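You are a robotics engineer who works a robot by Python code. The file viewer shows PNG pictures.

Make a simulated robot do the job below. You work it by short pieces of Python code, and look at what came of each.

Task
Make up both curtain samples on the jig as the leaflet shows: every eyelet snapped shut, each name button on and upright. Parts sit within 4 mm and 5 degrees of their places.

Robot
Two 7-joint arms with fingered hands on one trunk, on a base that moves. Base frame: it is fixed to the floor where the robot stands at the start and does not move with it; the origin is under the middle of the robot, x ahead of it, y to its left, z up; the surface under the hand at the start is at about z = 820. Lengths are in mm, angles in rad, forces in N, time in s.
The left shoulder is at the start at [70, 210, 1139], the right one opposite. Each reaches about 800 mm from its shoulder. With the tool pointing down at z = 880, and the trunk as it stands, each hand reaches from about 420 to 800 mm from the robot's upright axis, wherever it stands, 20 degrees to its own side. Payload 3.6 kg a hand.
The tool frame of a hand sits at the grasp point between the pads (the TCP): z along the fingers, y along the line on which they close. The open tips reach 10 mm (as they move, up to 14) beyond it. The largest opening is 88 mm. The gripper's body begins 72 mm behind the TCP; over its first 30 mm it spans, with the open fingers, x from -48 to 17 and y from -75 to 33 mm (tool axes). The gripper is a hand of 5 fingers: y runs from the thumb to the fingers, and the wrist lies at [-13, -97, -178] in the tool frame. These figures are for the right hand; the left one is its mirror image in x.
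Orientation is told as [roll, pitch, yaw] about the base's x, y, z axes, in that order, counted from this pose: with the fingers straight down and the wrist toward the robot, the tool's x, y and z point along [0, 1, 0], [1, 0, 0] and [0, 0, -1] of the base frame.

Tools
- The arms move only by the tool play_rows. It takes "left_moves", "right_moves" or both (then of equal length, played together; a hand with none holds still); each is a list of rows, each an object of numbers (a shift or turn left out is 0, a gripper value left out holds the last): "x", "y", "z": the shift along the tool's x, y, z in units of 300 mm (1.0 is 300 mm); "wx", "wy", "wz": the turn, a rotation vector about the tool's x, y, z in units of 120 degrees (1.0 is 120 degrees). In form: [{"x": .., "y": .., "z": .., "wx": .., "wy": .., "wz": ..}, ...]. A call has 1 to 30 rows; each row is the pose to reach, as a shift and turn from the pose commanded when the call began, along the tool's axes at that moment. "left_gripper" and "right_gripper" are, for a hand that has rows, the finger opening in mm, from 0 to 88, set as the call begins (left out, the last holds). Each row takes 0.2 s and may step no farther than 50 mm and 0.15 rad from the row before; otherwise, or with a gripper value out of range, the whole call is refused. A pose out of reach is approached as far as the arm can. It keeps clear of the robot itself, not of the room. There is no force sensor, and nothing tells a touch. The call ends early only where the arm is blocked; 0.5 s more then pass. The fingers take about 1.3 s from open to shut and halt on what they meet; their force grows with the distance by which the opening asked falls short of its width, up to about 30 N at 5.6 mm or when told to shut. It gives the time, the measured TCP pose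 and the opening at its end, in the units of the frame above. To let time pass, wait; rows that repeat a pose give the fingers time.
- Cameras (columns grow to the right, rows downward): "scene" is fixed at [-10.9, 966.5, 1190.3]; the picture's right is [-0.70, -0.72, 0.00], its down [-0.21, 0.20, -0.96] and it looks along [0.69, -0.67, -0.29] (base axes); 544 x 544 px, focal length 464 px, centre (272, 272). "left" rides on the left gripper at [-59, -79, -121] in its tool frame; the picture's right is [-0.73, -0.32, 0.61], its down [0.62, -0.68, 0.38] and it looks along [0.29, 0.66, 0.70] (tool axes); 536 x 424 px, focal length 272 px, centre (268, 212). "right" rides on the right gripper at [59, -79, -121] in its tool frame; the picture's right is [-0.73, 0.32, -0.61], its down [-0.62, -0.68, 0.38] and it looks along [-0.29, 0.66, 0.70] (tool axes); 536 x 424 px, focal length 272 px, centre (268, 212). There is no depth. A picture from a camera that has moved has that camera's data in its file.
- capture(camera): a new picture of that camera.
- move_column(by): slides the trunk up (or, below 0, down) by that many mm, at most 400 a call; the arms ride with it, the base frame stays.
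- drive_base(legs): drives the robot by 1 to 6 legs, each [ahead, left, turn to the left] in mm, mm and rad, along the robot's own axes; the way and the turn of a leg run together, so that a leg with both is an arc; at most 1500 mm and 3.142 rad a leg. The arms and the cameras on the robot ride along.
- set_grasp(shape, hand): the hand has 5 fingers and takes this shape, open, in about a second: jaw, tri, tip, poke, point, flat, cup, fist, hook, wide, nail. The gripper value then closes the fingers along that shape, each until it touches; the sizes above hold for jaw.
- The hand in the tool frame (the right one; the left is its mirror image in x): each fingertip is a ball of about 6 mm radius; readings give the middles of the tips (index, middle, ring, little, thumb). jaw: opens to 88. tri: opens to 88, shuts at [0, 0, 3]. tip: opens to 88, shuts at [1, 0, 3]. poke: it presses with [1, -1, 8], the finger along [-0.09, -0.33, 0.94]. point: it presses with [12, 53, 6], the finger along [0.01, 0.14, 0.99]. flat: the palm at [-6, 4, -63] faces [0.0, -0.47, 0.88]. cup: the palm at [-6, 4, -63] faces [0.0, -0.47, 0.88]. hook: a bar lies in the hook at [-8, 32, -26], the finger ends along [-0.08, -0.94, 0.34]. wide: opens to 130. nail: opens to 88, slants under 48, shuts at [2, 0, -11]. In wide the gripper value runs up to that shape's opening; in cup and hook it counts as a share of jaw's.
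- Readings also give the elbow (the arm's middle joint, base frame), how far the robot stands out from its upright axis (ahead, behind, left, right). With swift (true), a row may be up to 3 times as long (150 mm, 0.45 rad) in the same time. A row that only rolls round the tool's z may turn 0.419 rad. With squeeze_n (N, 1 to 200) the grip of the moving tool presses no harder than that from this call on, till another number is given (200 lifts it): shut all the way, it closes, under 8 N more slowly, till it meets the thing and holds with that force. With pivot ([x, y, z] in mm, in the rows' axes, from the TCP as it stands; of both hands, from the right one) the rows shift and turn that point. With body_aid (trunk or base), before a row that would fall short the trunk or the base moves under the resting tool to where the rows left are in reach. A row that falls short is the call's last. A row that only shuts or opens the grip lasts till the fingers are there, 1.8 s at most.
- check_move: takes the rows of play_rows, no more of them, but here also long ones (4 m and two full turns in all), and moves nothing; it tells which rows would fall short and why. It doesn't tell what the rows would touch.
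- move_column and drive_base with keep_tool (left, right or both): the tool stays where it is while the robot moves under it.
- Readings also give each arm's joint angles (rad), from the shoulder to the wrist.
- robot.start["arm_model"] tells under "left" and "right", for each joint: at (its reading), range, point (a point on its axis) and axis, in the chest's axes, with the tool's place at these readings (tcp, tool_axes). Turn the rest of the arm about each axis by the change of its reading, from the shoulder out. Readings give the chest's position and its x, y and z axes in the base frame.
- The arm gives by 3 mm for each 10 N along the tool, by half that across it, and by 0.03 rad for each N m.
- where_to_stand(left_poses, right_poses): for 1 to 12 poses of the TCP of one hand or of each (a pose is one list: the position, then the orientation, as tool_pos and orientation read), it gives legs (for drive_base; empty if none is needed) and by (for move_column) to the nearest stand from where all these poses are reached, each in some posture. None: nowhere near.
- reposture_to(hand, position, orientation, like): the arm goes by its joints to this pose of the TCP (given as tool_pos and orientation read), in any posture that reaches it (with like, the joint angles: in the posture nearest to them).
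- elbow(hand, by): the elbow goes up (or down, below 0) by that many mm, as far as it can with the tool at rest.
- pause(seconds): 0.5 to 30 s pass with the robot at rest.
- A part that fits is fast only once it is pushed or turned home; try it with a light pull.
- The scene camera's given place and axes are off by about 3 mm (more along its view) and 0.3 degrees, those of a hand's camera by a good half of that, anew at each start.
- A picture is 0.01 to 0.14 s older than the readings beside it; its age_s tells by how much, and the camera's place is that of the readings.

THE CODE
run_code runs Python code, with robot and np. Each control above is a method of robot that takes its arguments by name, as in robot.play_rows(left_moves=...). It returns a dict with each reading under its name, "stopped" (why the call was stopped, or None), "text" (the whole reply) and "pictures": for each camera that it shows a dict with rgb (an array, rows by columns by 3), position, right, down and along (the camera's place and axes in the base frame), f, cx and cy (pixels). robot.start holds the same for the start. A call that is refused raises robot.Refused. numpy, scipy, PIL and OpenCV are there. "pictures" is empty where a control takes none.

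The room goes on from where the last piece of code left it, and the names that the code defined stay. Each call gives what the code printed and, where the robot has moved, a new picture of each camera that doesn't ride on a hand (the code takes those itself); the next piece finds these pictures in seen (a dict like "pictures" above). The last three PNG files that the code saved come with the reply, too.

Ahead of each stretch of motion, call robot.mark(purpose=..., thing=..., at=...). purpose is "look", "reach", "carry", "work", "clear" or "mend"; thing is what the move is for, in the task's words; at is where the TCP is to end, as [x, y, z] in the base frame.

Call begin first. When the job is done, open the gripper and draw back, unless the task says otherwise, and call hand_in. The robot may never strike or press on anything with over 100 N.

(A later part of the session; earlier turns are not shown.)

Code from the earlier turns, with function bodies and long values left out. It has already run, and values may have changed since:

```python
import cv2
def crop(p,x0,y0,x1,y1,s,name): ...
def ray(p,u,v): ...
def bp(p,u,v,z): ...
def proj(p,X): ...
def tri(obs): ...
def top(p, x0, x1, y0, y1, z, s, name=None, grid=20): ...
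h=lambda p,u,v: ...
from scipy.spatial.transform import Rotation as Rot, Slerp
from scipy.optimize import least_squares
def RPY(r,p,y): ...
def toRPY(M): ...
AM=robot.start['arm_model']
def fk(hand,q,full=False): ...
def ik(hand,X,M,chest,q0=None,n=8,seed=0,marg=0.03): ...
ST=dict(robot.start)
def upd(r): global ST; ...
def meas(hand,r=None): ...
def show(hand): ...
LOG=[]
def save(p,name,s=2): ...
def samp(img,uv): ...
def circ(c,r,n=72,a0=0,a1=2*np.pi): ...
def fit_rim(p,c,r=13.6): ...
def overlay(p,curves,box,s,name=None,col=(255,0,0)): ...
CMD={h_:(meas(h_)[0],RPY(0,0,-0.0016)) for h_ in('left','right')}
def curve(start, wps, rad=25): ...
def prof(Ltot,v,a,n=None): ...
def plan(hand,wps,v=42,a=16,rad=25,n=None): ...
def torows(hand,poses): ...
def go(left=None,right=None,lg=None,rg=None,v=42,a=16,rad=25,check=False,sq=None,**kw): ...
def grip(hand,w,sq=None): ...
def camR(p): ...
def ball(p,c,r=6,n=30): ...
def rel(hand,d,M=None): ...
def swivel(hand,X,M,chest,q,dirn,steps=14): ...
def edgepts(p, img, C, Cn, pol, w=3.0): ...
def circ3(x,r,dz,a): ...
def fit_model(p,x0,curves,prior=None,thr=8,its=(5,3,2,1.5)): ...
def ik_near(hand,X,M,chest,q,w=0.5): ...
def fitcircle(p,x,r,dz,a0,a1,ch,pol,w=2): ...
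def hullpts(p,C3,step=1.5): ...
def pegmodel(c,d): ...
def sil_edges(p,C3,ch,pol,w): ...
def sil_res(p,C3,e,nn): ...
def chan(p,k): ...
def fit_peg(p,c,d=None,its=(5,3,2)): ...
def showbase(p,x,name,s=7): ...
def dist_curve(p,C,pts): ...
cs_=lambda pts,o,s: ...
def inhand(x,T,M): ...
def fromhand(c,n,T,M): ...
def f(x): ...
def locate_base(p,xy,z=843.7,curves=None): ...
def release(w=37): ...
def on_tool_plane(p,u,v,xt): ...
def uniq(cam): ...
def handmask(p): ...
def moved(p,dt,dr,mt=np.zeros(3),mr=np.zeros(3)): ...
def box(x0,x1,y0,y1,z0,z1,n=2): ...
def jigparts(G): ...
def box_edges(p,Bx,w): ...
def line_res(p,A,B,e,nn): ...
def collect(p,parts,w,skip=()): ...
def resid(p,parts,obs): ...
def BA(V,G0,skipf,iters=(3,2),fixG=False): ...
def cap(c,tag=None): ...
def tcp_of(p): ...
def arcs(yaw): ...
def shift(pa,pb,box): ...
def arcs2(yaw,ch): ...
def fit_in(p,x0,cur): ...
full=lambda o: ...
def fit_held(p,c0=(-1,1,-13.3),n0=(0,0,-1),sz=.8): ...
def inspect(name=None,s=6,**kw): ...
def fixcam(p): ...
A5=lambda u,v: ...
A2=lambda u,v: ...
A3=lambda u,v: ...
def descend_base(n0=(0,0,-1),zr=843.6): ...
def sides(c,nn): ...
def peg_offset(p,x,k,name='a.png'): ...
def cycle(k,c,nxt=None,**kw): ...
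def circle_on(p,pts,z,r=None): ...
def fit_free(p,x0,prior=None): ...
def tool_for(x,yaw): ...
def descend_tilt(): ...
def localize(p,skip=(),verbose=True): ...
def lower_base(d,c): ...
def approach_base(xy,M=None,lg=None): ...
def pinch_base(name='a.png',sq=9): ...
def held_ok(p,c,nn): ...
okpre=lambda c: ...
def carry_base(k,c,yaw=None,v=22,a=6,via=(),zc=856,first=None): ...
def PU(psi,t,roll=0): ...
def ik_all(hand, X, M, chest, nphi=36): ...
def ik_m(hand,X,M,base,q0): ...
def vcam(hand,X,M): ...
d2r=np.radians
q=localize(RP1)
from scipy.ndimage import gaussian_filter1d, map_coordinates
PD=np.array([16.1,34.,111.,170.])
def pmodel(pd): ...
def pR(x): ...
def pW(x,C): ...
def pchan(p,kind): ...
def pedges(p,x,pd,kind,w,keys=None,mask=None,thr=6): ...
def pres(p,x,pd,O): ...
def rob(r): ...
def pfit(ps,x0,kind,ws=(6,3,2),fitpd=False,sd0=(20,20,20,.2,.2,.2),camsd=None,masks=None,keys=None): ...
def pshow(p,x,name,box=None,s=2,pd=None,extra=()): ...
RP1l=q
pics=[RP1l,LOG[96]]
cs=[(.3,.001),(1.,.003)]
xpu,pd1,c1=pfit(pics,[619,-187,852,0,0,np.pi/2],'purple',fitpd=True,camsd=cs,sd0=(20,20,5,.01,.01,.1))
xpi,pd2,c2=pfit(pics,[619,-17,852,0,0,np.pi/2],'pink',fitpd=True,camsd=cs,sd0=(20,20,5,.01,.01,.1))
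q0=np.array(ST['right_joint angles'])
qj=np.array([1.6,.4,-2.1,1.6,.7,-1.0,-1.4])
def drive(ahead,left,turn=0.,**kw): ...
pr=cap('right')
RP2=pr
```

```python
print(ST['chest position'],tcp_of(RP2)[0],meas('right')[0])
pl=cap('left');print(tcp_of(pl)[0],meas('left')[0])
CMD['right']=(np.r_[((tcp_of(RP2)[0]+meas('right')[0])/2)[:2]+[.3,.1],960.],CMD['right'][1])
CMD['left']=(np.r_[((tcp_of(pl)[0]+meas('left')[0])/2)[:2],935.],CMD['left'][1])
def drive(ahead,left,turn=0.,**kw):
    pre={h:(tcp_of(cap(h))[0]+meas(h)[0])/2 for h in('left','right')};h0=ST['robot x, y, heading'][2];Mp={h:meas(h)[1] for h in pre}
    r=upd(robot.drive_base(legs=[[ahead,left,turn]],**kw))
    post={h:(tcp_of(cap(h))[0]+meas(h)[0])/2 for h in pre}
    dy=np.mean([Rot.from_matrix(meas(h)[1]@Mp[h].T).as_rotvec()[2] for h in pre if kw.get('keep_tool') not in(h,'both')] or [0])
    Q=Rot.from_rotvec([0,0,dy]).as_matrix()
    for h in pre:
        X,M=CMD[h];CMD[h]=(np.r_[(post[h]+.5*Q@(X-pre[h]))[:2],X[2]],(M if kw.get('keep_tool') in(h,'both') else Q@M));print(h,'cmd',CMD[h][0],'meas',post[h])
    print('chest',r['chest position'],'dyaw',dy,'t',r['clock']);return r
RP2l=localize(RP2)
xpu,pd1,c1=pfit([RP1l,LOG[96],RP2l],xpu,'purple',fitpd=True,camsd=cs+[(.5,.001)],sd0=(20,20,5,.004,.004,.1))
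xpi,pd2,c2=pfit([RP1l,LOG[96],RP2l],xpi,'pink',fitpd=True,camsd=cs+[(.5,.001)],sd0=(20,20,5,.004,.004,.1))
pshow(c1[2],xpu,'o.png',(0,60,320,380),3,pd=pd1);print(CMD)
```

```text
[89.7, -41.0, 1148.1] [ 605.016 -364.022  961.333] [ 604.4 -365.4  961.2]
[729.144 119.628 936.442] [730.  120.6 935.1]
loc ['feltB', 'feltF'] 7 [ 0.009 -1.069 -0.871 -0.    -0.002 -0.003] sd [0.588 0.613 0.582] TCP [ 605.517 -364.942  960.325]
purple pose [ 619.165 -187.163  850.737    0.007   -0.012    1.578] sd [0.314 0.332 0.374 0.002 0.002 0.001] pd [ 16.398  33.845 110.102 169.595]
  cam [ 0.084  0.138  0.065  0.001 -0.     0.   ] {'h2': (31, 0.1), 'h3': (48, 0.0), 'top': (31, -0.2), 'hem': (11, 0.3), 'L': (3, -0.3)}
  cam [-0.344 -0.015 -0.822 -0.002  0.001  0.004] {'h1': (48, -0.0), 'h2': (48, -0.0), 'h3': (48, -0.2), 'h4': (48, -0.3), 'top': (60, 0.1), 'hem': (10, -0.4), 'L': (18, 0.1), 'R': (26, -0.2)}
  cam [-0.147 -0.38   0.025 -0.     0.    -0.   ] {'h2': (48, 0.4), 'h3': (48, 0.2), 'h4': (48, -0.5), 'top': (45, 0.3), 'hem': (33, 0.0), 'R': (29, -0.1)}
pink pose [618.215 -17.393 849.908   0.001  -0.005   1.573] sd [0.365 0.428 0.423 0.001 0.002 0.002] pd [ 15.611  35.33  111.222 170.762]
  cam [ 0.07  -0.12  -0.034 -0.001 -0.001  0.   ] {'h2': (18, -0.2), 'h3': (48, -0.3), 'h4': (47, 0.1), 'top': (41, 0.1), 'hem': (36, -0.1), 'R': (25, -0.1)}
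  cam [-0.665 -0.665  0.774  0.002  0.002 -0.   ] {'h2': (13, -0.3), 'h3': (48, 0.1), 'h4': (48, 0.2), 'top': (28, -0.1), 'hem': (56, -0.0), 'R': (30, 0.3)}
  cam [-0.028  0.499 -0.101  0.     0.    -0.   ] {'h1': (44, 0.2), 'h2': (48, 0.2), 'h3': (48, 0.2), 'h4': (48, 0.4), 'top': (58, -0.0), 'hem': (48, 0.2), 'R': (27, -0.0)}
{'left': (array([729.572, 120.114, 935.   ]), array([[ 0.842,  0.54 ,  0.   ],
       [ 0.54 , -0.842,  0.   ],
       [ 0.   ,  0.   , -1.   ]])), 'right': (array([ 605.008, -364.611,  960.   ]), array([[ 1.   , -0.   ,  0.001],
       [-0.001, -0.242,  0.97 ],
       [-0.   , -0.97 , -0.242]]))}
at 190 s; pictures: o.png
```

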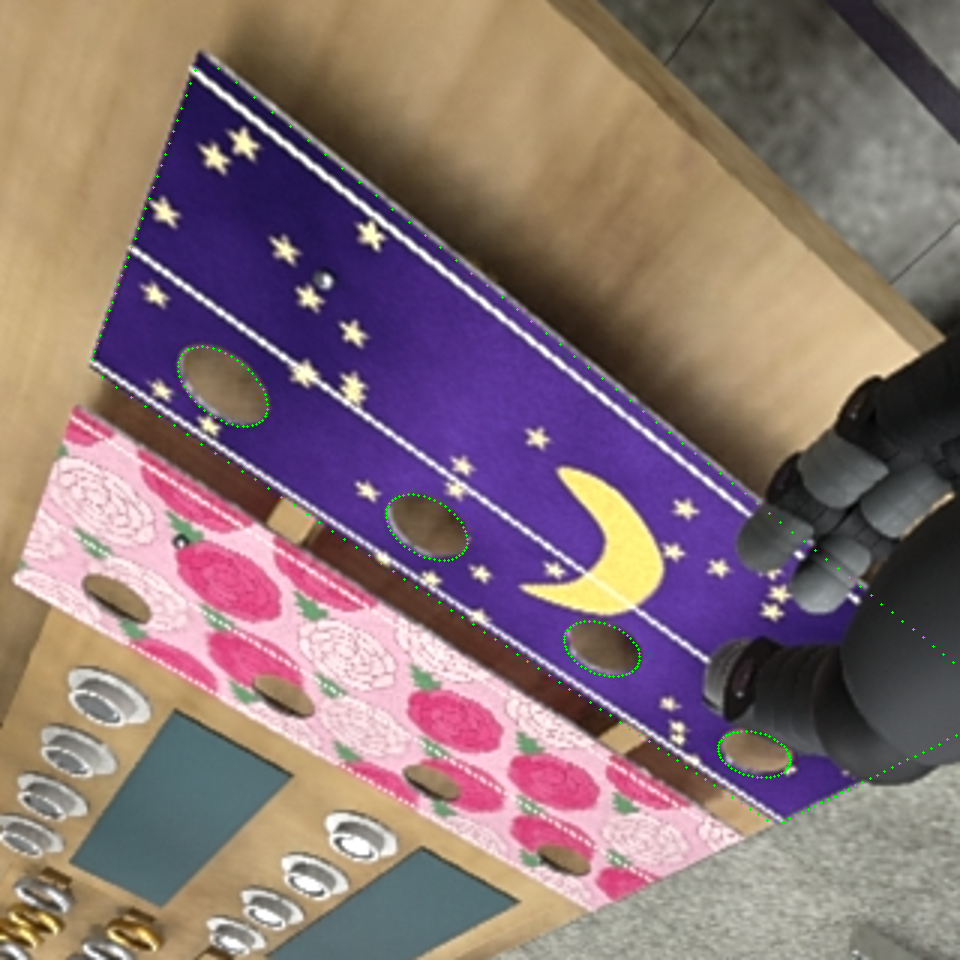

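```python
Mr=PU(d2r(90.2),d2r(14))
robot.mark(purpose='reach',thing='purple curtain panel',at=[619,-284,850.5])
r=go(right=[(np.array([619,-335,853.]),Mr),(np.array([619,-314,850.5]),Mr)],v=36,a=12,rad=18)
show('right');print(ST['right_fingertips'])
pr=cap('right');RP3=pr
x3,_,c3=pfit([RP3],xpu,'purple',camsd=[(.01,.0001)],sd0=(3,3,3,.004,.004,.01))
pshow(RP3,x3,'o.png');
```

```text
right n 7 at [ 618.9 -315.3  854.4] err [-0.1 -1.3  3.9] [-0.015  0.002 -0.005] w 11.8 t 192.5
right [618.9, -315.3, 854.4] [-0.008, 1.311, -1.58] w 11.8 q [1.492, 0.988, -1.993, 1.237, 2.454, -1.066, 1.429] elb [343.1, -490.9, 1124.5] chest [89.0, -41.1, 1151.1] t 192.5
[[6.8, 13.3, 4.3], [-7.7, 9.0, 1.7], [-21.0, -5.6, -46.0], [-29.8, -6.3, -51.6], [0.5, -14.3, 2.9]]
purple pose [ 618.841 -183.949  849.512    0.004   -0.003    1.579] sd [0.134 0.286 0.144 0.001 0.002 0.002] pd [ 16.101  34.    110.999 170.   ]
  cam [ 0. -0.  0.  0.  0.  0.] {'h1': (41, 0.0), 'h2': (21, 0.2), 'h3': (48, -0.5), 'h4': (21, -0.2), 'top': (19, 1.0), 'hem': (38, -0.2), 'L': (12, 0.0)}
at 192 s; pictures: scene, o.png
```

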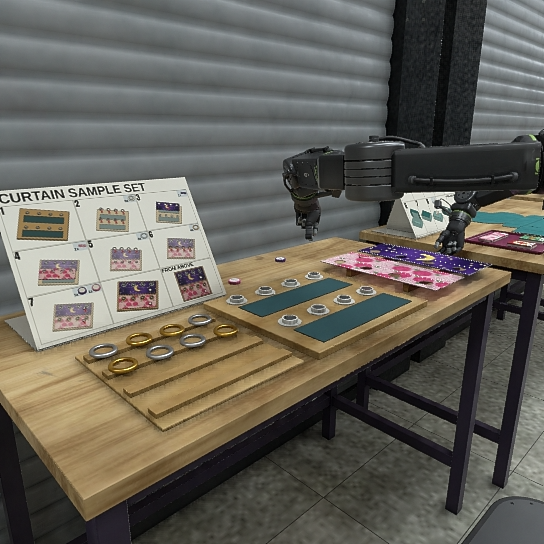

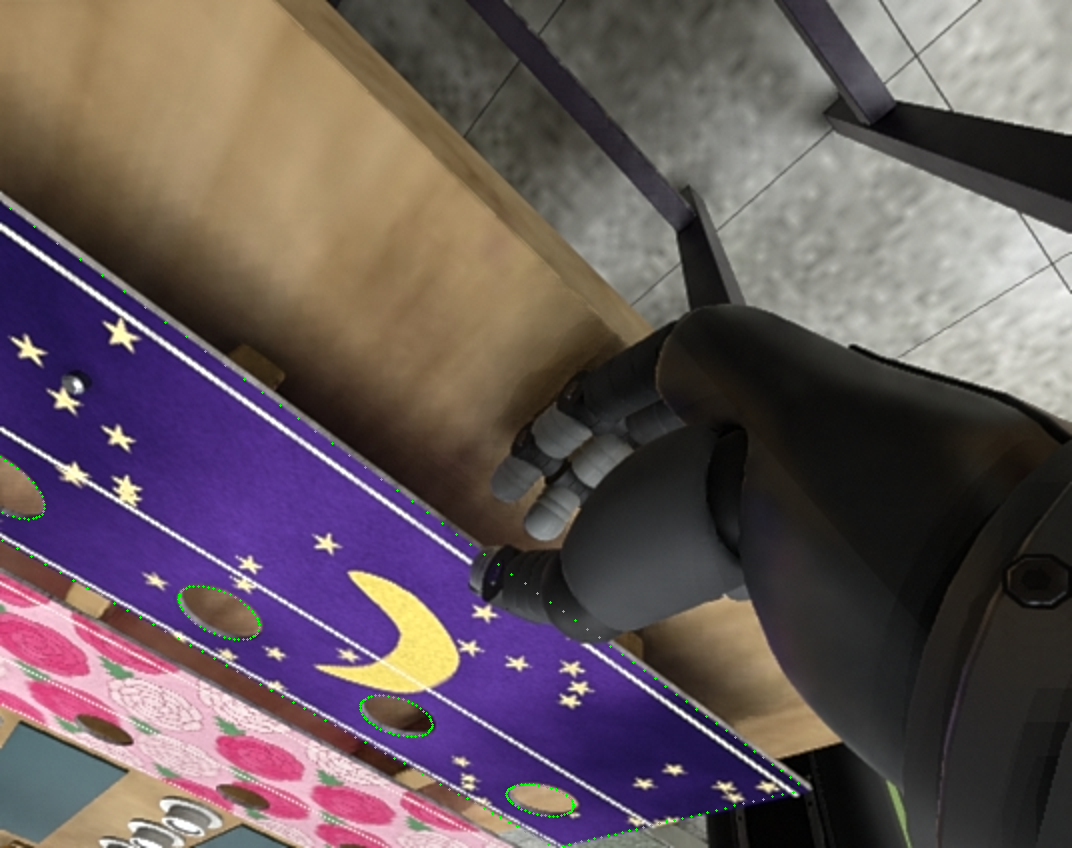

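```python
Mr=PU(d2r(90.2),d2r(26))
robot.mark(purpose='reach',thing='purple curtain panel',at=[619,-285,853.5])
r=go(right=[(np.array([619,-311,854.]),Mr),(np.array([619,-285,853.5]),Mr)],v=24,a=10,rad=6)
show('right');print(ST['right_fingertips'])
pr=cap('right');RP4=pr
x4,_,c4=pfit([RP4],xpu,'purple',camsd=[(.01,.0001)],sd0=(3,3,3,.004,.004,.01))
pshow(RP4,x4,'o.png');
ps=cap('scene');crop(ps,400,180,520,290,8,'c.png')
```

```text
right n 6 at [ 618.9 -286.9  855. ] err [-0.1 -1.9  1.5] [-0.001  0.007 -0.002] w 14.0 t 194.2
right [618.9, -286.9, 855.0] [-0.015, 1.116, -1.583] w 14.0 q [1.63, 0.955, -2.093, 1.428, 2.204, -0.967, 1.738] elb [354.2, -483.4, 1151.6] chest [90.2, -39.9, 1150.7] t 194.2
[[6.8, 13.3, 4.3], [-7.4, 14.6, 2.0], [-21.0, -5.6, -46.0], [-29.8, -6.3, -51.6], [0.5, -14.3, 2.9]]
purple pose [ 619.222 -186.02   850.662    0.005   -0.01     1.581] sd [0.122 0.193 0.156 0.001 0.002 0.002] pd [ 16.102  34.    111.    170.   ]
  cam [-0. -0.  0.  0.  0. -0.] {'h1': (23, -0.4), 'h2': (27, -0.0), 'h3': (48, -0.2), 'top': (35, 0.1), 'hem': (22, -0.0), 'L': (7, 0.2)}
at 194 s; pictures: scene, o.png, c.png
```

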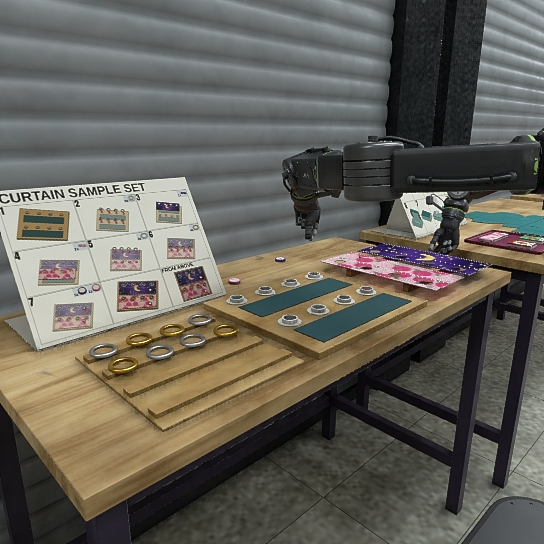

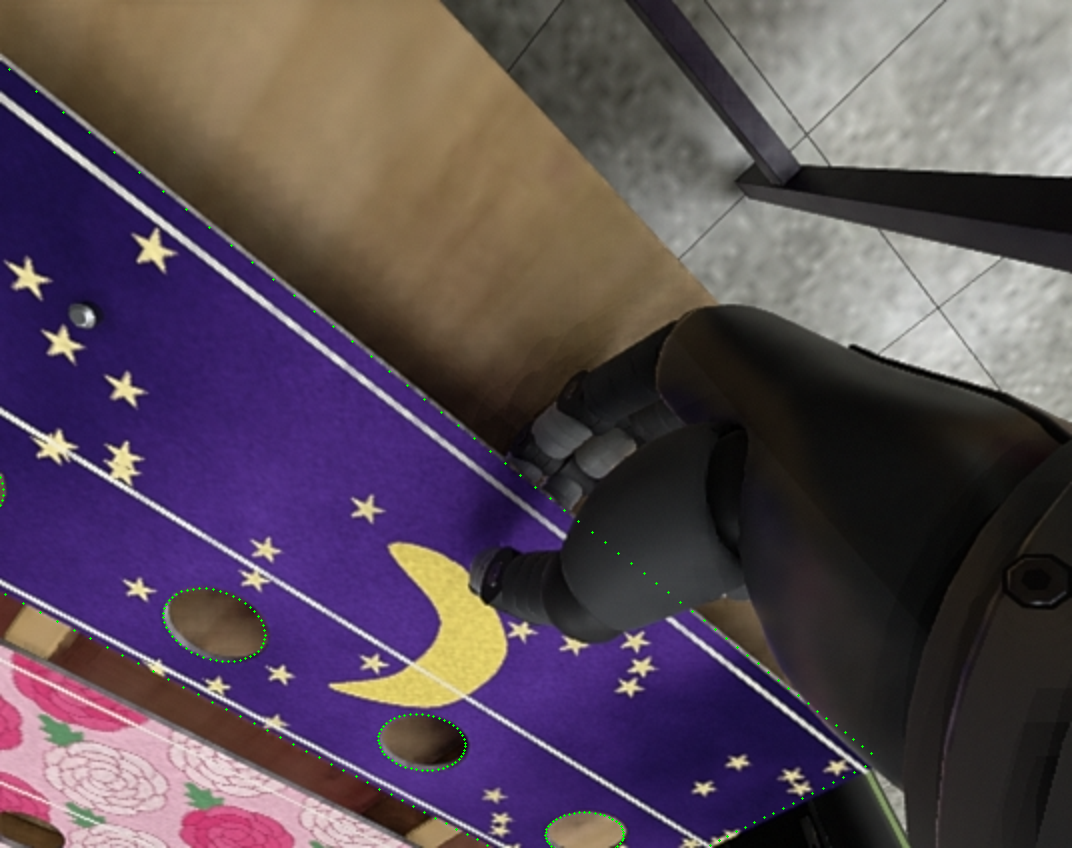

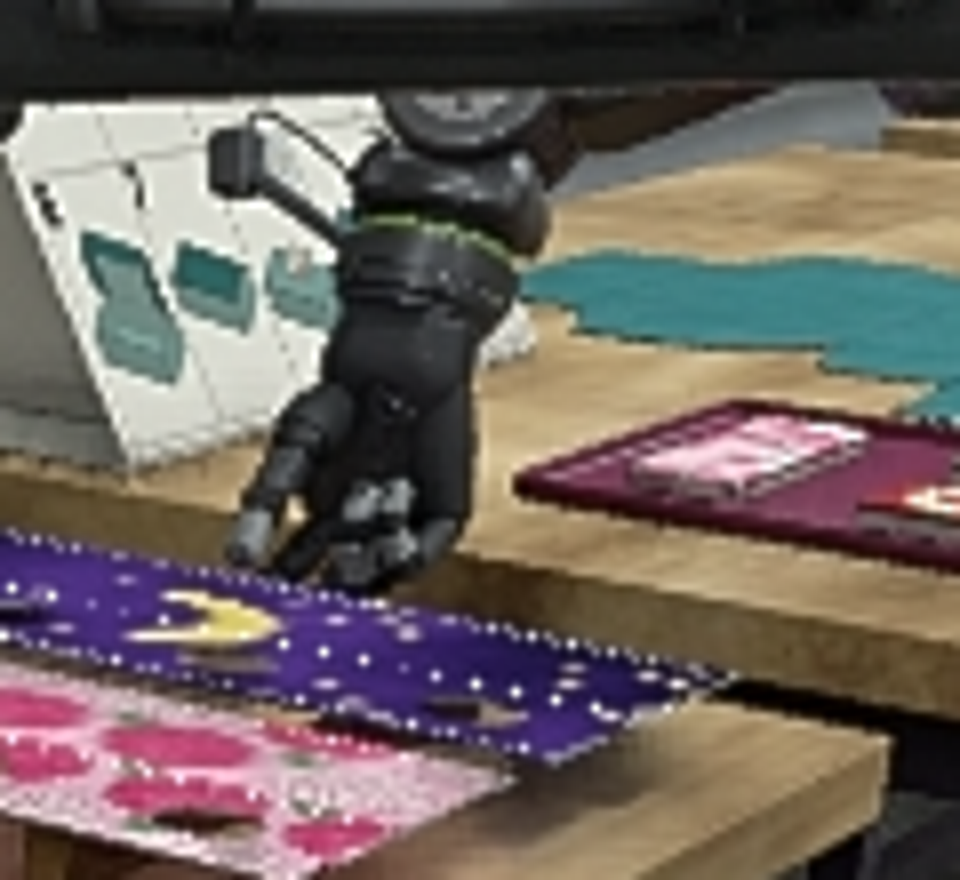

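```python
robot.mark(purpose='reach',thing='purple curtain panel',at=[619,-285,853.5])
r=grip('right',0,200)
pr=cap('right');RP5=pr
x5,_,c5=pfit([RP5],x4,'purple',camsd=[(.01,.0001)],sd0=(3,3,3,.02,.04,.02))
def inhand(p,x):
    T,M=tcp_of(p);return M.T@(x[:3]-T),M.T@pR(x)
print(inhand(RP5,x5))
pshow(RP5,x5,'o.png');
```

```text
right w 0.1 [[7.5, 4.8, 3.9], [-8.0, 3.4, 3.2], [-21.0, -6.5, -50.4], [-29.9, -5.5, -55.7], [-0.5, -4.7, 2.6]] [618.7, -286.5, 855.4] t 195.5
purple pose [ 617.804 -184.921  851.898   -0.002    0.015    1.574] sd [0.122 0.26  0.212 0.002 0.003 0.002] pd [ 16.103  34.    111.    170.   ]
  cam [ 0. -0. -0. -0. -0. -0.] {'h1': (24, -0.2), 'h2': (27, -0.1), 'h3': (48, -0.1), 'top': (35, -0.0), 'hem': (13, 0.0), 'L': (6, 1.1)}
(array([ -0.441, -42.016,  90.927]), array([[-0.005, -1.   , -0.008],
       [-0.423,  0.009, -0.906],
       [ 0.906, -0.001, -0.423]]))
at 195 s; pictures: scene, o.png
```

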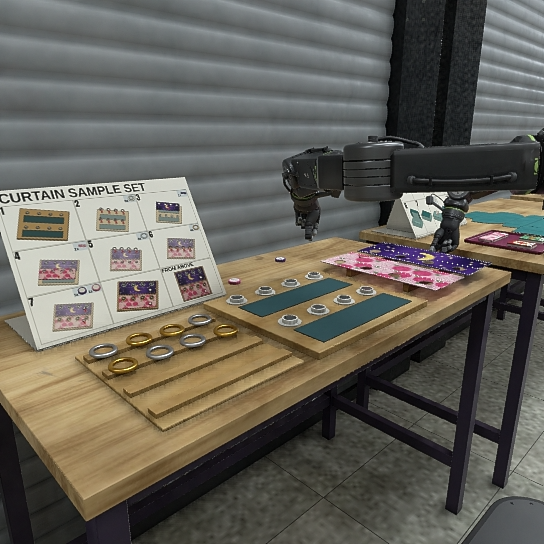

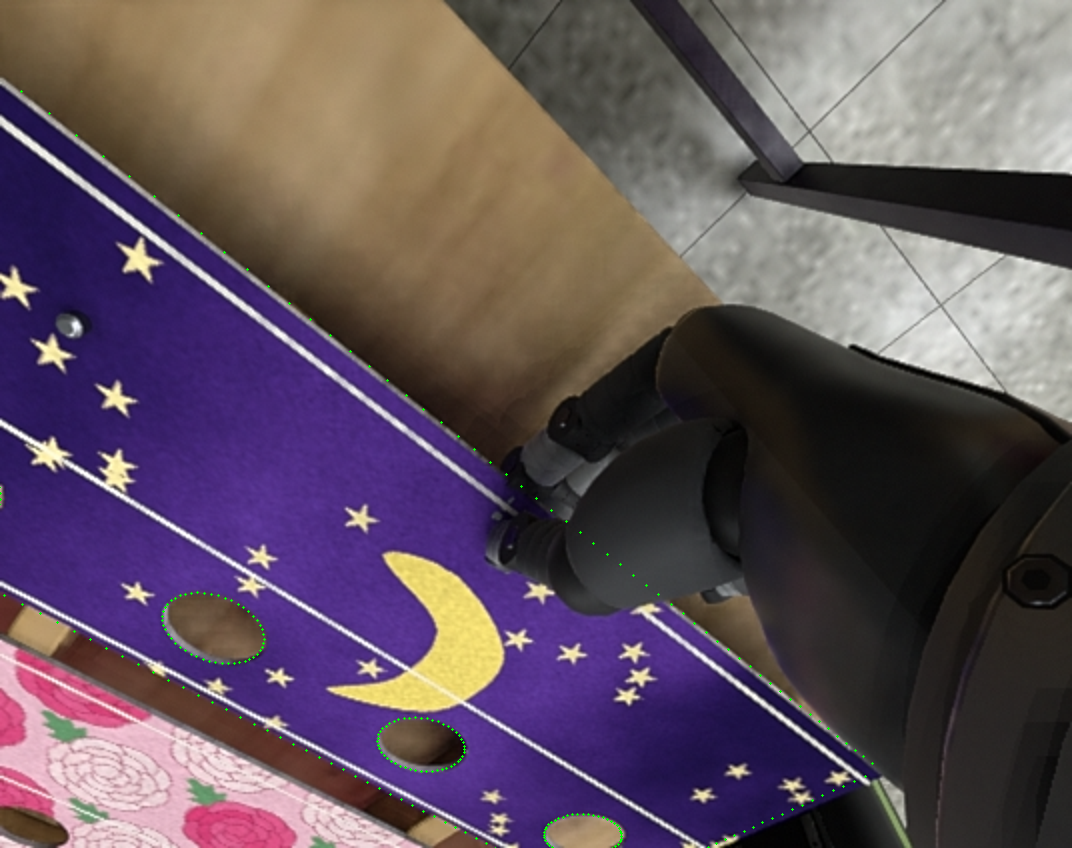

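```python
def zoomg(p,box,s,name,g=.55):
    a=(255*(p['rgb']/255.)**g).astype(np.uint8);q=dict(p);q['rgb']=a;crop(q,*box,s,name);return q
q5=zoomg(RP5,(225,195,315,295),9,'c.png');zoomg(RP4,(225,195,315,295),9,'c2.png')
T,M=tcp_of(RP5)
for f in ST['right_fingertips']:
    X=T+M@np.array(f);print(f,proj(RP5,X),pR(x5).T@(X-x5[:3]))
```

```text
[7.5, 4.8, 3.9] [248.338 251.547] [-98.7    -7.397  -5.665]
[-8.0, 3.4, 3.2] [267.81  268.381] [-98.664   8.091  -3.979]
[-21.0, -6.5, -50.4] [355.694 274.34 ] [-142.977   21.067   27.768]
[-29.9, -5.5, -55.7] [378.8   281.036] [-148.158   29.983   29.174]
[-0.5, -4.7, 2.6] [254.028 272.417] [-95.819   0.517   3.556]
at 195 s; pictures: c.png, c2.png
```

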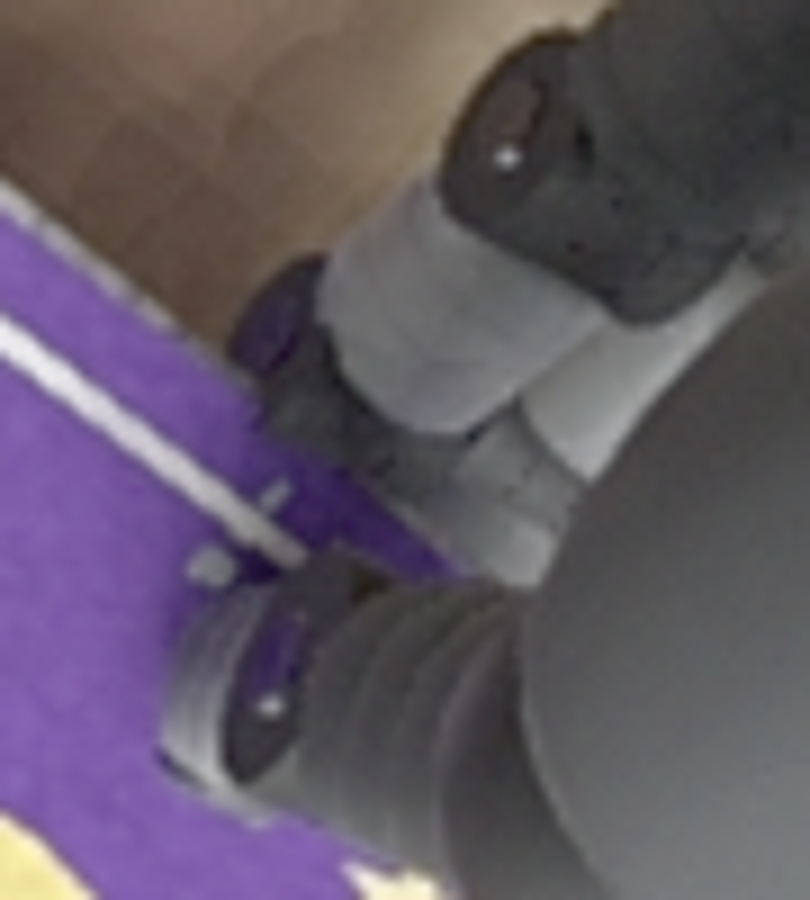

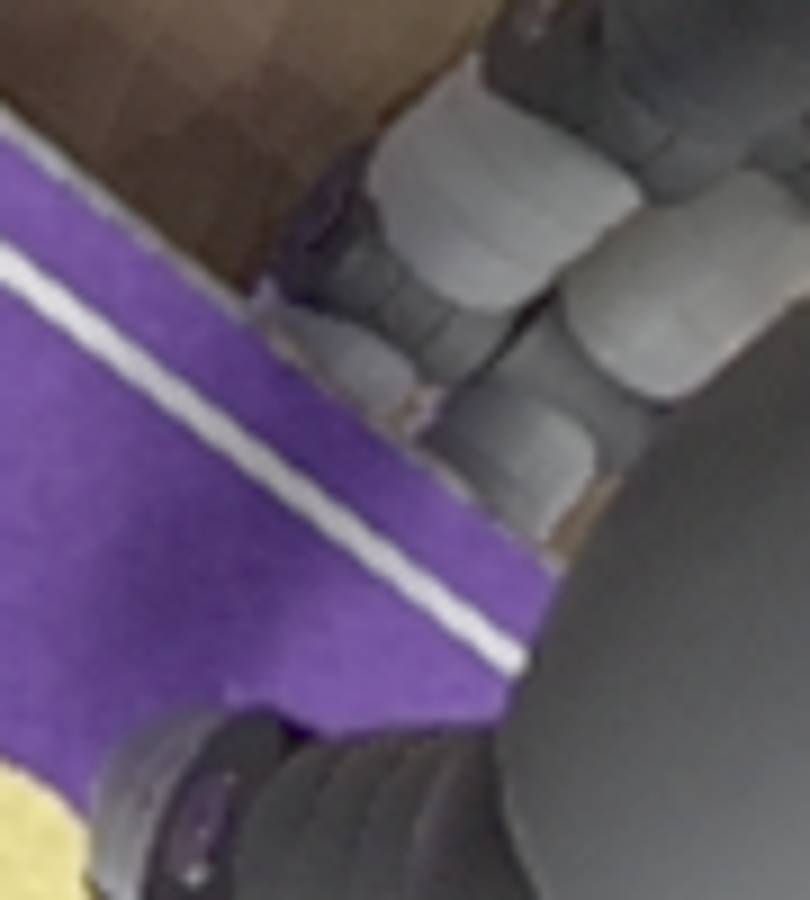

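```python
robot.mark(purpose='carry',thing='purple curtain panel',at=[636,235,862])
r=go(right=[(np.array([619,-285,905.]),PU(d2r(90.2),d2r(8)))],v=18,a=6)
print(ST['right_fingertips'])
pr=cap('right');RP6=pr;save(pr,'r.png',2)
ps=cap('scene');crop(ps,380,170,520,290,7,'c.png')
```

```text
right n 8 at [ 618.3 -284.1  904.9] err [-0.7  0.9 -0.1] [-0.006  0.005 -0.004] w 0.1 t 197.5
[[8.2, 3.0, 3.4], [-8.0, 3.4, 3.2], [-20.7, -3.8, -54.8], [-30.7, -4.6, -60.2], [-0.5, -4.7, 2.6]]
at 198 s; pictures: scene, r.png, c.png
```

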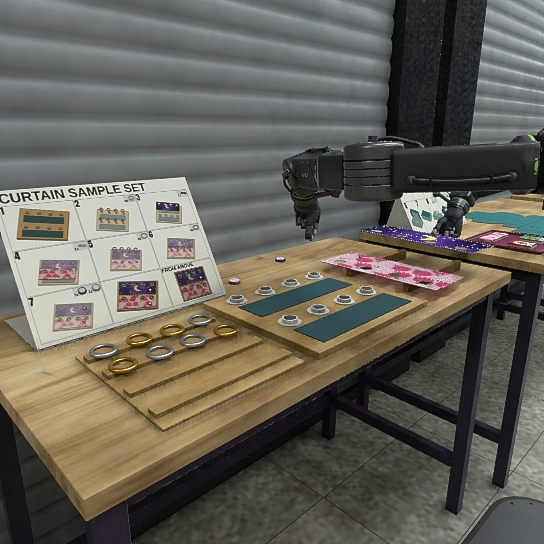

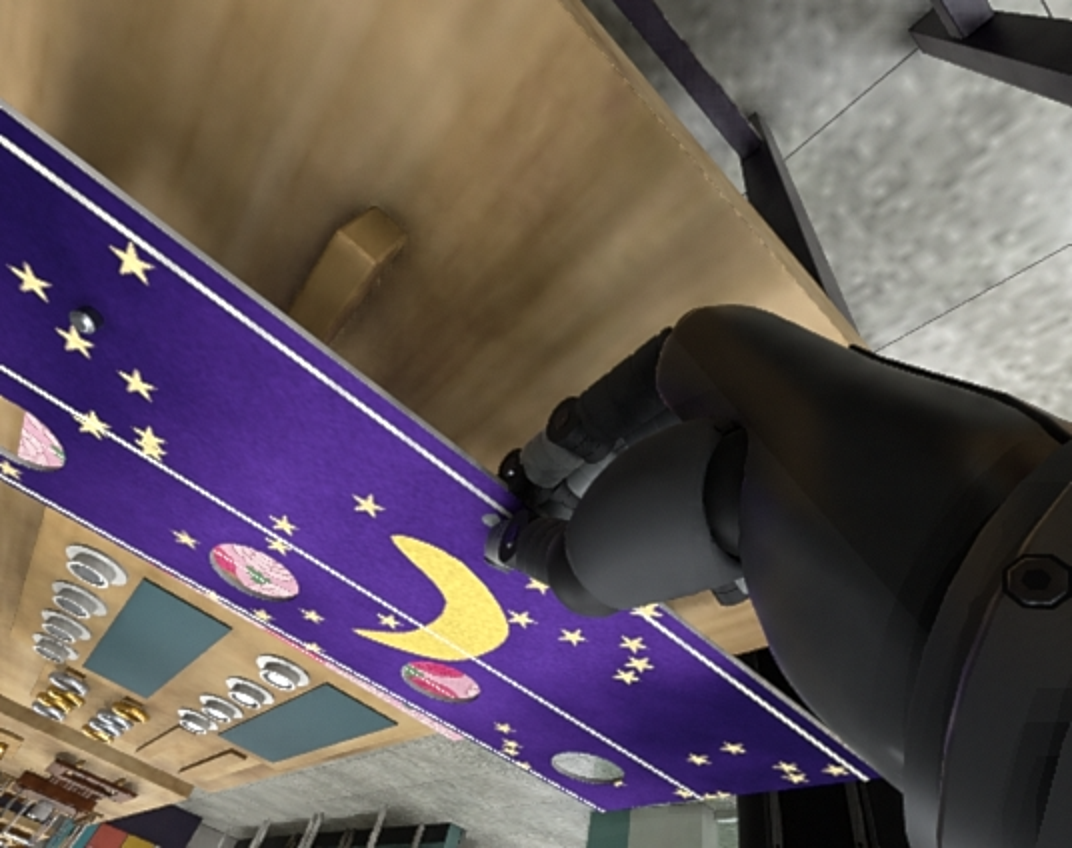

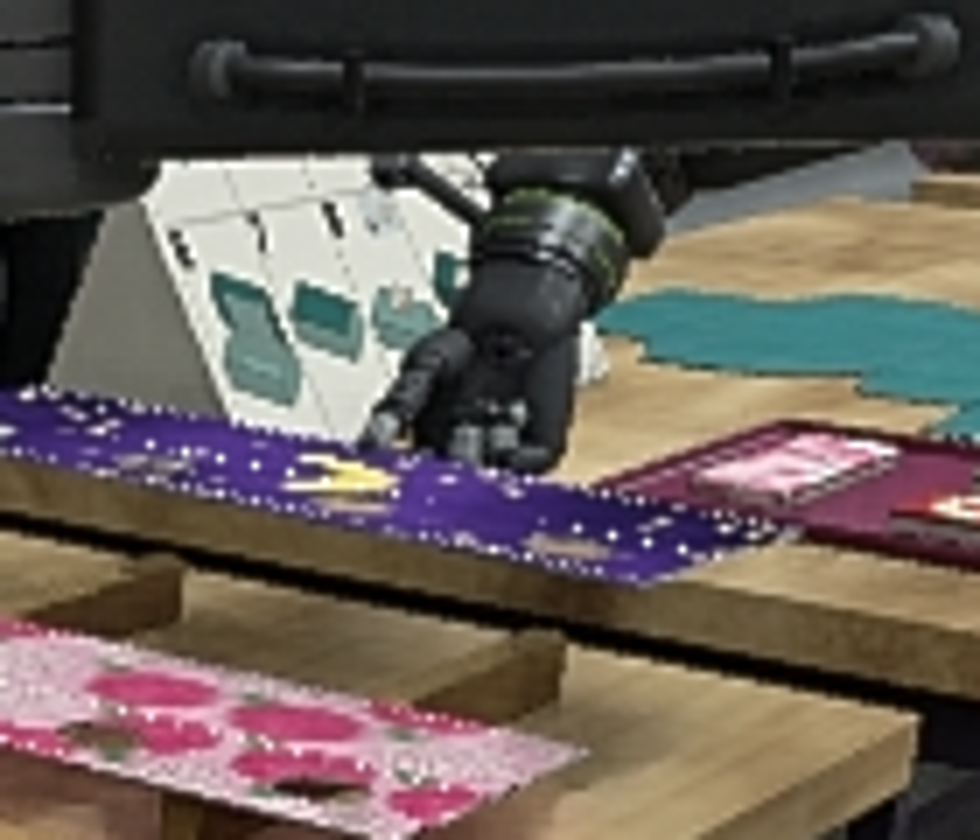

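```python
def fromhand(T,M,h):
    R=M@h[1];return np.r_[T+M@h[0],Rot.from_matrix(R).as_euler('xyz')]
def hrot(h,a):
    Q=Rot.from_rotvec([a,0,0]).as_matrix();c=np.array([0,0,3.]);return (c+Q@(h[0]-c),Q@h[1])
def hdesc(h):
    c=h[1].T@(np.array([0,0,3.])-h[0]);n=h[1][:,0]
    return 'pinch in plate %s, rel up-tilt %.1f deg, yaw %.2f, roll %.2f'%(np.round(c,1),np.degrees(np.arctan2(-n[1],n[2])),np.degrees(-n[0]),np.degrees(h[1][0,2]))
h5=inhand(RP5,x5);print(hdesc(h5))
x0=fromhand(*tcp_of(RP6),hrot(h5,-d2r(17)))
x6,_,c6=pfit([RP6],x0,'purple',ws=(8,5,3,2,1.5),camsd=[(.01,.0001)],sd0=(5,5,9,.03,.1,.03))
h6=inhand(RP6,x6);print(hdesc(h6));pshow(RP6,x6,'o.png');
```

```text
pinch in plate [-97.4   0.1  -0.9], rel up-tilt 25.0 deg, yaw 0.29, roll -0.45
purple pose [ 617.992 -186.966  909.335   -0.021    0.       1.575] sd [0.15  0.246 0.113 0.001 0.002 0.002] pd [ 16.1  34.  111.  170. ]
  cam [-0.  0. -0. -0.  0. -0.] {'h1': (30, -0.0), 'h2': (1, -0.8), 'h3': (29, -0.1), 'h4': (16, 0.1), 'top': (39, -0.1), 'hem': (21, 0.1), 'L': (16, 0.2)}
pinch in plate [-95.1  -0.1  -4.4], rel up-tilt 8.4 deg, yaw 0.13, roll -1.46
at 198 s; pictures: o.png
```

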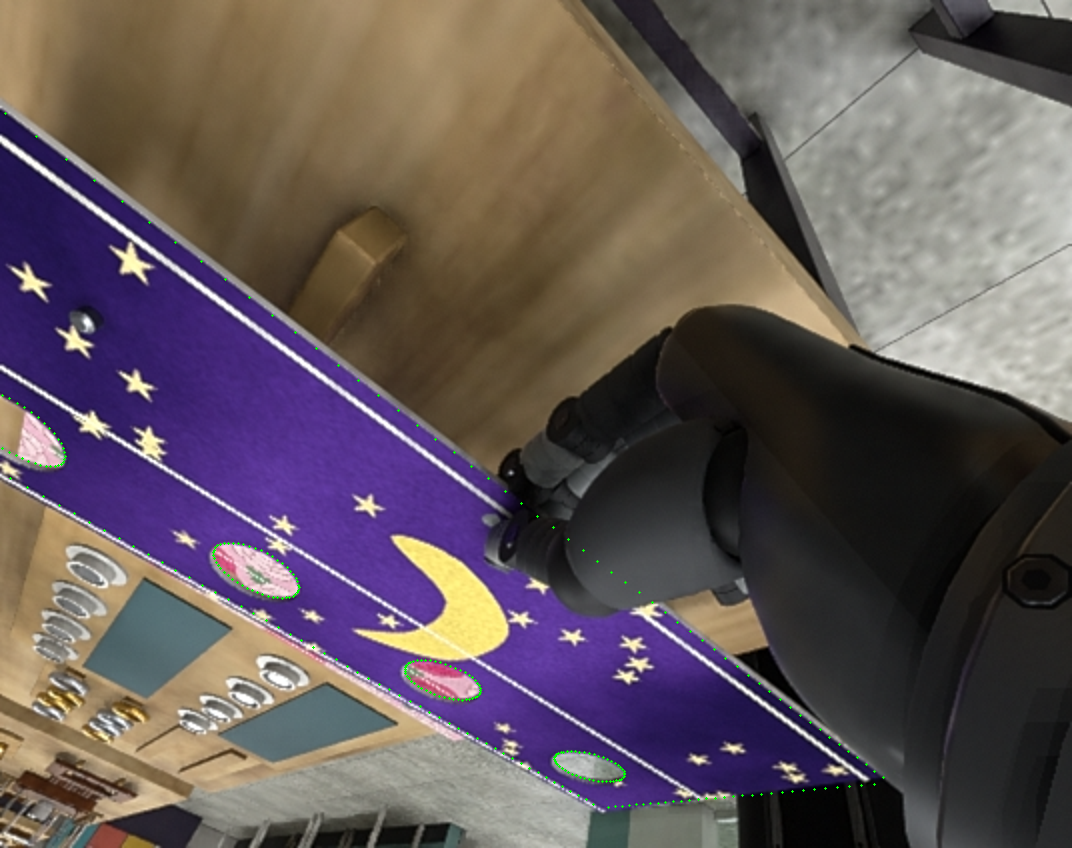

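```python
WR=[(np.array([670,-232,908.]),PU(d2r(45),d2r(10))),(np.array([718,-145,908.]),PU(0,d2r(10)))]
r=go(right=WR,v=36,a=9,check=True)
q=np.array(ST['right_joint angles']);ch=np.array(ST['chest position'])
for X,M in plan('right',WR,36,9):
    q,e=ik_near('right',X,M,ch,q);print(np.round(X),q,round(e,1))
```

```text
right hand would fall short: row 11, 12, 13, 14, 15, 16, 17 (row 11: joint 6, 7 at its end (1 is at the shoulder); short by 6.0 mm and 0.052 rad; another posture of the arm reaches the last pose; with body_aid the robot looks for a place from which the rows are in reach)
right fingertips at the last pose, as now bent (base frame): [[721.0, -152.0, 905.0], [720.0, -136.0, 904.0], [664.0, -123.0, 922.0], [659.0, -113.0, 923.0], [720.0, -144.0, 913.0]]
[ 620. -284.  905.] [ 1.521  1.032 -1.912  1.35   2.493 -1.083  1.512] 0.0
[ 623. -281.  905.] [ 1.531  1.042 -1.924  1.383  2.487 -1.032  1.558] 0.0
[ 628. -276.  906.] [ 1.55   1.057 -1.946  1.438  2.473 -0.947  1.639] 0.0
[ 635. -269.  906.] [ 1.583  1.071 -1.985  1.512  2.443 -0.825  1.763] 0.0
[ 643. -261.  906.] [ 1.632  1.075 -2.045  1.591  2.39  -0.685  1.924] 0.0
[ 650. -252.  907.] [ 1.709  1.058 -2.145  1.664  2.324 -0.538  2.11 ] 0.0
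[ 658. -244.  907.] [ 1.849  0.991 -2.342  1.728  2.305 -0.36   2.29 ] 0.0
[ 666. -236.  908.] [ 1.981  0.873 -2.546  1.782  2.281 -0.17   2.51 ] 0.0
[ 674. -225.  908.] [ 1.978  0.821 -2.546  1.783  1.929 -0.127  2.982] 9.5
[ 681. -212.  908.] [ 1.965  0.76  -2.546  1.74   2.051 -0.104  2.982] 27.4
[ 688. -199.  908.] [ 1.95   0.698 -2.546  1.697  2.175 -0.079  2.982] 44.7
[ 696. -185.  908.] [ 1.932  0.636 -2.546  1.653  2.303 -0.048  2.982] 61.4
[ 703. -172.  908.] [ 1.91   0.576 -2.546  1.614  2.434 -0.004  2.982] 77.3
[ 710. -160.  908.] [ 1.83   0.552 -2.546  1.756  2.842  0.469  2.572] 78.4
[ 714. -152.  908.] [ 1.818  0.518 -2.546  1.736  2.842  0.499  2.638] 88.5
[ 717. -147.  908.] [ 1.811  0.499 -2.546  1.722  2.842  0.513  2.677] 94.7
[ 718. -145.  908.] [ 1.809  0.492 -2.546  1.718  2.842  0.516  2.69 ] 96.8
at 198 s; pictures: scene
```

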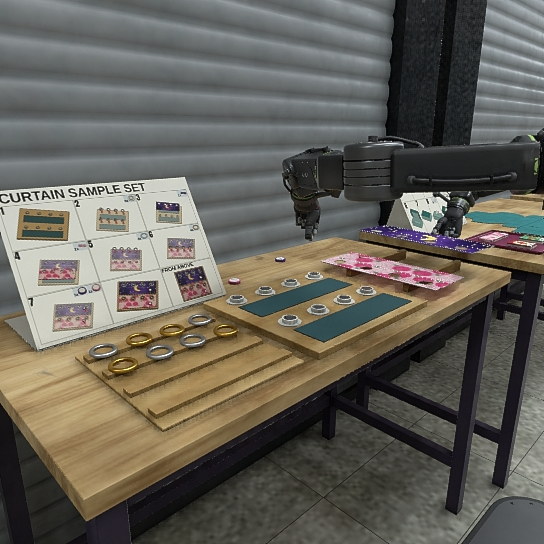

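```python
import time,itertools
def ik_c(X,M,base,q0,hand='right'):
    m=AM[hand];lo,hi=np.array(m['range']).T
    Rb=Rot.from_rotvec([0,0,base[3]]).as_matrix();Xl=Rb.T@(np.array(X,float)-base[:3]);Ml=Rb.T@M
    def f(q):
        x,r=fk(hand,q);return np.r_[x-Xl,200*cv2.Rodrigues(r@Ml.T)[0].ravel(),.6*np.exp(-(q-lo)/.15),.6*np.exp(-(hi-q)/.15),.01*(q-q0)]
    s=least_squares(f,np.clip(q0,lo+.05,hi-.05),bounds=(lo,hi),max_nfev=40)
    mg=np.minimum(s.x-lo,hi-s.x).min()
    return (mg if np.linalg.norm(s.fun[:6])<1 else -np.linalg.norm(s.fun[:6])/100),s.x
t0=time.time()
seeds=[[1.0,.3,-.5,1.5,2.3,1.0,1.7],[.5,.3,0,1.6,2.3,1.0,1.7],[1.6,.4,-1.6,1.6,2.7,.8,2.5],[1.0,0,-.5,1.5,1.5,-1,2.7],[.6,-.2,.5,1.5,1.,1.0,1.7]]
for bz in (1150,1300):
  for b in [(0,340,0),(60,440,0),(60,560,-.5),(100,700,-.9)]:
    for sd in seeds:
        m,q=ik_c((636,235,862),PU(0,d2r(24)),np.array([b[0],b[1],bz,b[2]]),np.array(sd))
        if m>0:
            el=fk('right',q,True)[2][3]
            print(bz,b,'mg %.2f'%m,np.round(q,2),'sum %.2f'%(q[4]+q[6]),'elbow rel',np.round(el))
print(time.time()-t0)
```

```text
1300 (0, 340, 0) mg 0.08 [ 0.46 -0.32  0.1   1.12  2.78  1.06  0.06] sum 2.84 elbow rel [ 223. -117. -249.]
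1300 (0, 340, 0) mg 0.08 [ 0.46 -0.32  0.1   1.12  2.78  1.06  0.06] sum 2.84 elbow rel [ 223. -117. -249.]
1300 (0, 340, 0) mg 0.08 [ 0.46 -0.32  0.1   1.12  2.78  1.06  0.06] sum 2.84 elbow rel [ 223. -117. -249.]
1300 (60, 440, 0) mg 0.00 [ 0.28 -0.38  0.39  1.51  2.86  1.16 -0.37] sum 2.49 elbow rel [ 173. -107. -270.]
1300 (60, 440, 0) mg 0.00 [ 0.28 -0.38  0.39  1.51  2.86  1.16 -0.37] sum 2.49 elbow rel [ 173. -107. -270.]
1300 (60, 440, 0) mg 0.11 [ 0.24 -0.29  0.27  1.51 -0.22 -1.19  2.88] sum 2.66 elbow rel [ 167. -131. -280.]
1300 (60, 440, 0) mg 0.00 [ 0.28 -0.38  0.39  1.51  2.86  1.16 -0.37] sum 2.49 elbow rel [ 173. -107. -270.]
1300 (60, 560, -0.5) mg 0.15 [ 0.65 -0.26 -0.1   0.78  0.   -0.98  2.84] sum 2.84 elbow rel [ 271. -132. -218.]
1.3202641010284424
at 198 s; pictures: none, as the robot has not moved
```

```python
res=[]
for bz in (1150,1220,1300):
  for bx in (0,60,110):
    for by in (440,520,600,680):
      for hd in (0,-.3,-.6):
        out=[];q=np.array([.5,0,0,1.3,.3,-1.1,2.6])
        for X,t in (((636,235,862),26),((636,235,900),12),((600,235,865),26)):
            m,q=ik_c(X,PU(0,d2r(t)),np.array([bx,by,bz,hd]),q);out.append((m,q))
        res.append((min(o[0] for o in out),(bx,by,bz,hd),out[0][1]))
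res.sort(key=lambda r:-r[0])
for m,b,q in res[:40]:print('%.2f'%m,b,np.round(q,2))
```

```text
0.25 (60, 680, 1300, -0.3) [ 0.67  0.08  0.11  0.82  0.21 -1.07  2.64]
0.24 (0, 680, 1300, 0) [ 0.61  0.28  0.35  0.83  0.24 -1.08  2.63]
0.23 (110, 680, 1300, -0.6) [ 0.8  -0.06 -0.31  0.61  0.39 -0.96  2.69]
0.20 (110, 600, 1300, -0.6) [ 0.59 -0.19 -0.23  0.91  0.13 -1.08  2.8 ]
0.19 (60, 680, 1220, -0.6) [ 1.08 -0.1  -0.57  0.37  0.62 -0.97  2.77]
0.19 (60, 680, 1300, 0) [ 0.34  0.3   0.33  1.21  0.35 -1.21  2.7 ]
0.19 (110, 680, 1300, -0.3) [ 0.46  0.12  0.09  1.16  0.27 -1.2   2.68]
0.18 (60, 600, 1300, -0.3) [ 0.55 -0.11  0.17  1.04  0.   -1.14  2.72]
0.18 (0, 600, 1300, -0.3) [ 0.92 -0.1   0.3   0.37 -0.13 -0.84  2.73]
0.17 (0, 600, 1300, 0) [ 0.53  0.08  0.39  1.06  0.06 -1.15  2.73]
0.16 (0, 680, 1220, -0.3) [ 0.95  0.05  0.11  0.58  0.14 -1.1   2.68]
0.16 (60, 520, 1300, -0.3) [ 0.46 -0.24  0.08  1.15 -0.12 -1.15  2.84]
0.16 (0, 520, 1300, 0) [ 0.51 -0.13  0.43  1.17 -0.15 -1.16  2.77]
0.15 (110, 680, 1300, 0) [ 0.16  0.31  0.36  1.44  0.41 -1.26  2.74]
0.13 (0, 520, 1300, -0.3) [ 0.77 -0.27  0.27  0.64 -0.26 -0.93  2.85]
0.12 (110, 520, 1300, -0.3) [ 0.28 -0.23  0.05  1.42 -0.09 -1.24  2.82]
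0.12 (110, 600, 1300, -0.3) [ 0.36 -0.07  0.11  1.33  0.08 -1.25  2.73]
0.11 (0, 440, 1300, 0) [ 0.49 -0.29  0.4   1.19 -0.31 -1.12  2.87]
0.10 (60, 440, 1300, 0) [ 0.26 -0.29  0.28  1.5  -0.23 -1.23  2.88]
0.10 (110, 440, 1300, 0) [ 0.09 -0.3   0.22  1.71 -0.2  -1.27  2.88]
0.10 (60, 520, 1300, 0) [ 0.28 -0.11  0.32  1.48 -0.04 -1.27  2.82]
0.10 (60, 600, 1300, 0) [ 0.31  0.07  0.38  1.39  0.13 -1.27  2.74]
0.09 (60, 600, 1220, -0.6) [ 0.81 -0.24 -0.27  0.79  0.16 -1.18  2.88]
0.08 (110, 520, 1300, -0.6) [ 0.47 -0.32 -0.27  1.03 -0.04 -1.11  2.9 ]
0.08 (0, 600, 1220, -0.3) [ 0.81 -0.15  0.22  0.87 -0.09 -1.22  2.75]
0.08 (110, 600, 1300, 0) [ 0.13  0.1   0.35  1.6   0.2  -1.31  2.78]
0.07 (110, 680, 1220, -0.6) [ 0.75 -0.03 -0.29  0.98  0.33 -1.27  2.78]
0.07 (110, 520, 1300, 0) [ 0.12 -0.15  0.34  1.69 -0.02 -1.32  2.78]
0.05 (0, 520, 1220, -0.3) [ 0.72 -0.29  0.14  0.99 -0.19 -1.24  2.87]
0.05 (110, 440, 1300, -0.3) [ 0.21 -0.35 -0.07  1.43 -0.24 -1.21  2.94]
0.05 (0, 680, 1220, 0) [ 0.59  0.31  0.3   1.12  0.27 -1.34  2.73]
0.04 (60, 680, 1220, -0.3) [ 0.65  0.18 -0.07  1.12  0.33 -1.32  2.81]
0.03 (60, 440, 1300, -0.3) [ 0.41 -0.38  0.01  1.16 -0.27 -1.12  2.97]
0.03 (60, 680, 1150, -0.6) [ 1.01 -0.08 -0.37  0.73  0.41 -1.27  2.83]
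0.02 (60, 520, 1220, -0.6) [ 0.68 -0.38 -0.27  0.94 -0.03 -1.23  2.97]
0.02 (60, 520, 1300, -0.6) [ 0.76 -0.38 -0.23  0.53 -0.03 -0.9   2.96]
0.00 (110, 680, 1220, -0.3) [ 0.49  0.32 -0.13  1.39  0.46 -1.39  2.92]
0.00 (110, 600, 1220, -0.6) [ 0.59 -0.19 -0.24  1.18  0.11 -1.35  2.84]
0.00 (0, 440, 1300, -0.3) [ 0.73 -0.4   0.22  0.66 -0.39 -0.92  3.  ]
0.00 (0, 520, 1220, 0) [ 0.61 -0.28  0.59  1.41 -0.32 -1.38  2.63]
at 198 s; pictures: none, as the robot has not moved
```

```python
def turnpath(tm,pc=200,wd=125,dz=0,n=30,Xe=(718,-145),xm=(640,-250)):
    X0=CMD['right'][0];P=[]
    ss=np.linspace(0,1,200);ps=90.2+269.8*ss
    b=np.where(abs(ps-pc)<wd,np.cos((ps-pc)/wd*np.pi/2)**2,0);b=np.clip(b-b[0]*(1-ss*6).clip(0,1),0,1)
    t=8+2*ss+(tm-9)*b
    xy=((1-ss)**2)[:,None]*X0[:2]+(2*ss*(1-ss))[:,None]*np.array(xm)+(ss**2)[:,None]*np.array(Xe)
    z=X0[2]+3*ss+150*np.sin(d2r(t-8-2*ss))+dz*b
    Ms=[PU(d2r(a),d2r(c)) for a,c in zip(ps,t)]
    L=np.r_[0,np.cumsum([Rot.from_matrix(Ms[i].T@Ms[i+1]).magnitude() for i in range(199)])]*300
    k=np.interp(prof(L[-1],L[-1]/(n-4),L[-1]/(n-4)/4,n),L,ss)
    return [(np.r_[np.interp(s,ss,xy[:,0]),np.interp(s,ss,xy[:,1]),np.interp(s,ss,z)],PU(d2r(np.interp(s,ss,ps)),d2r(np.interp(s,ss,t)))) for s in k]
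for tm,pc,wd in ((65,200,150),(75,200,160),(75,190,160)):
    P=turnpath(tm,pc,wd);q=np.array(ST['right_joint angles']);o=[]
    for X,M in P:
        m,q=ik_c(X,M,np.r_[ST['chest position'],0],q);o.append(m)
    print(tm,pc,wd,np.round(o,2),q)
    r=robot.check_move(right_moves=torows('right',P));print(r['text'].split('\n')[0])
```

```text
65 200 150 [0.3  0.24 0.2  0.16 0.11 0.09 0.1  0.11 0.14 0.17 0.21 0.23 0.24 0.19 0.22 0.19 0.14 0.11 0.09 0.1  0.12 0.15 0.19 0.17 0.14 0.09 0.22 0.22 0.2  0.24] [ 1.843  0.347 -2.328  1.717  0.792 -0.86  -1.283]
right hand would fall short: row 20 (row 20: joint 3, 6 at its end (1 is at the shoulder); short by 14.0 mm and 5.864 rad; another posture of the arm reaches the last pose; with body_aid the robot looks for a place from which the rows are in reach)
75 200 160 [0.3  0.25 0.2  0.17 0.13 0.12 0.13 0.15 0.17 0.22 0.28 0.33 0.37 0.35 0.3  0.26 0.21 0.17 0.14 0.13 0.14 0.15 0.19 0.22 0.19 0.14 0.1  0.25 0.28 0.31] [ 1.793  0.388 -2.254  1.717  0.777 -0.906 -1.343]
right hand would fall short: row 20 (row 20: joint 3, 6 at its end (1 is at the shoulder); short by 14.0 mm and 5.76 rad; another posture of the arm reaches the last pose; with body_aid the robot looks for a place from which the rows are in reach)
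75 190 160 [0.3  0.25 0.24 0.19 0.15 0.13 0.14 0.14 0.17 0.22 0.28 0.33 0.35 0.31 0.23 0.22 0.19 0.14 0.11 0.1  0.12 0.14 0.18 0.19 0.15 0.11 0.2  0.22 0.23 0.26] [ 1.83   0.359 -2.308  1.717  0.788 -0.873 -1.3  ]
right hand would fall short: row 20 (row 20: joint 3, 6 at its end (1 is at the shoulder); short by 15.0 mm and 5.829 rad; another posture of the arm reaches the last pose; with body_aid the robot looks for a place from which the rows are in reach)
at 198 s; pictures: scene
```

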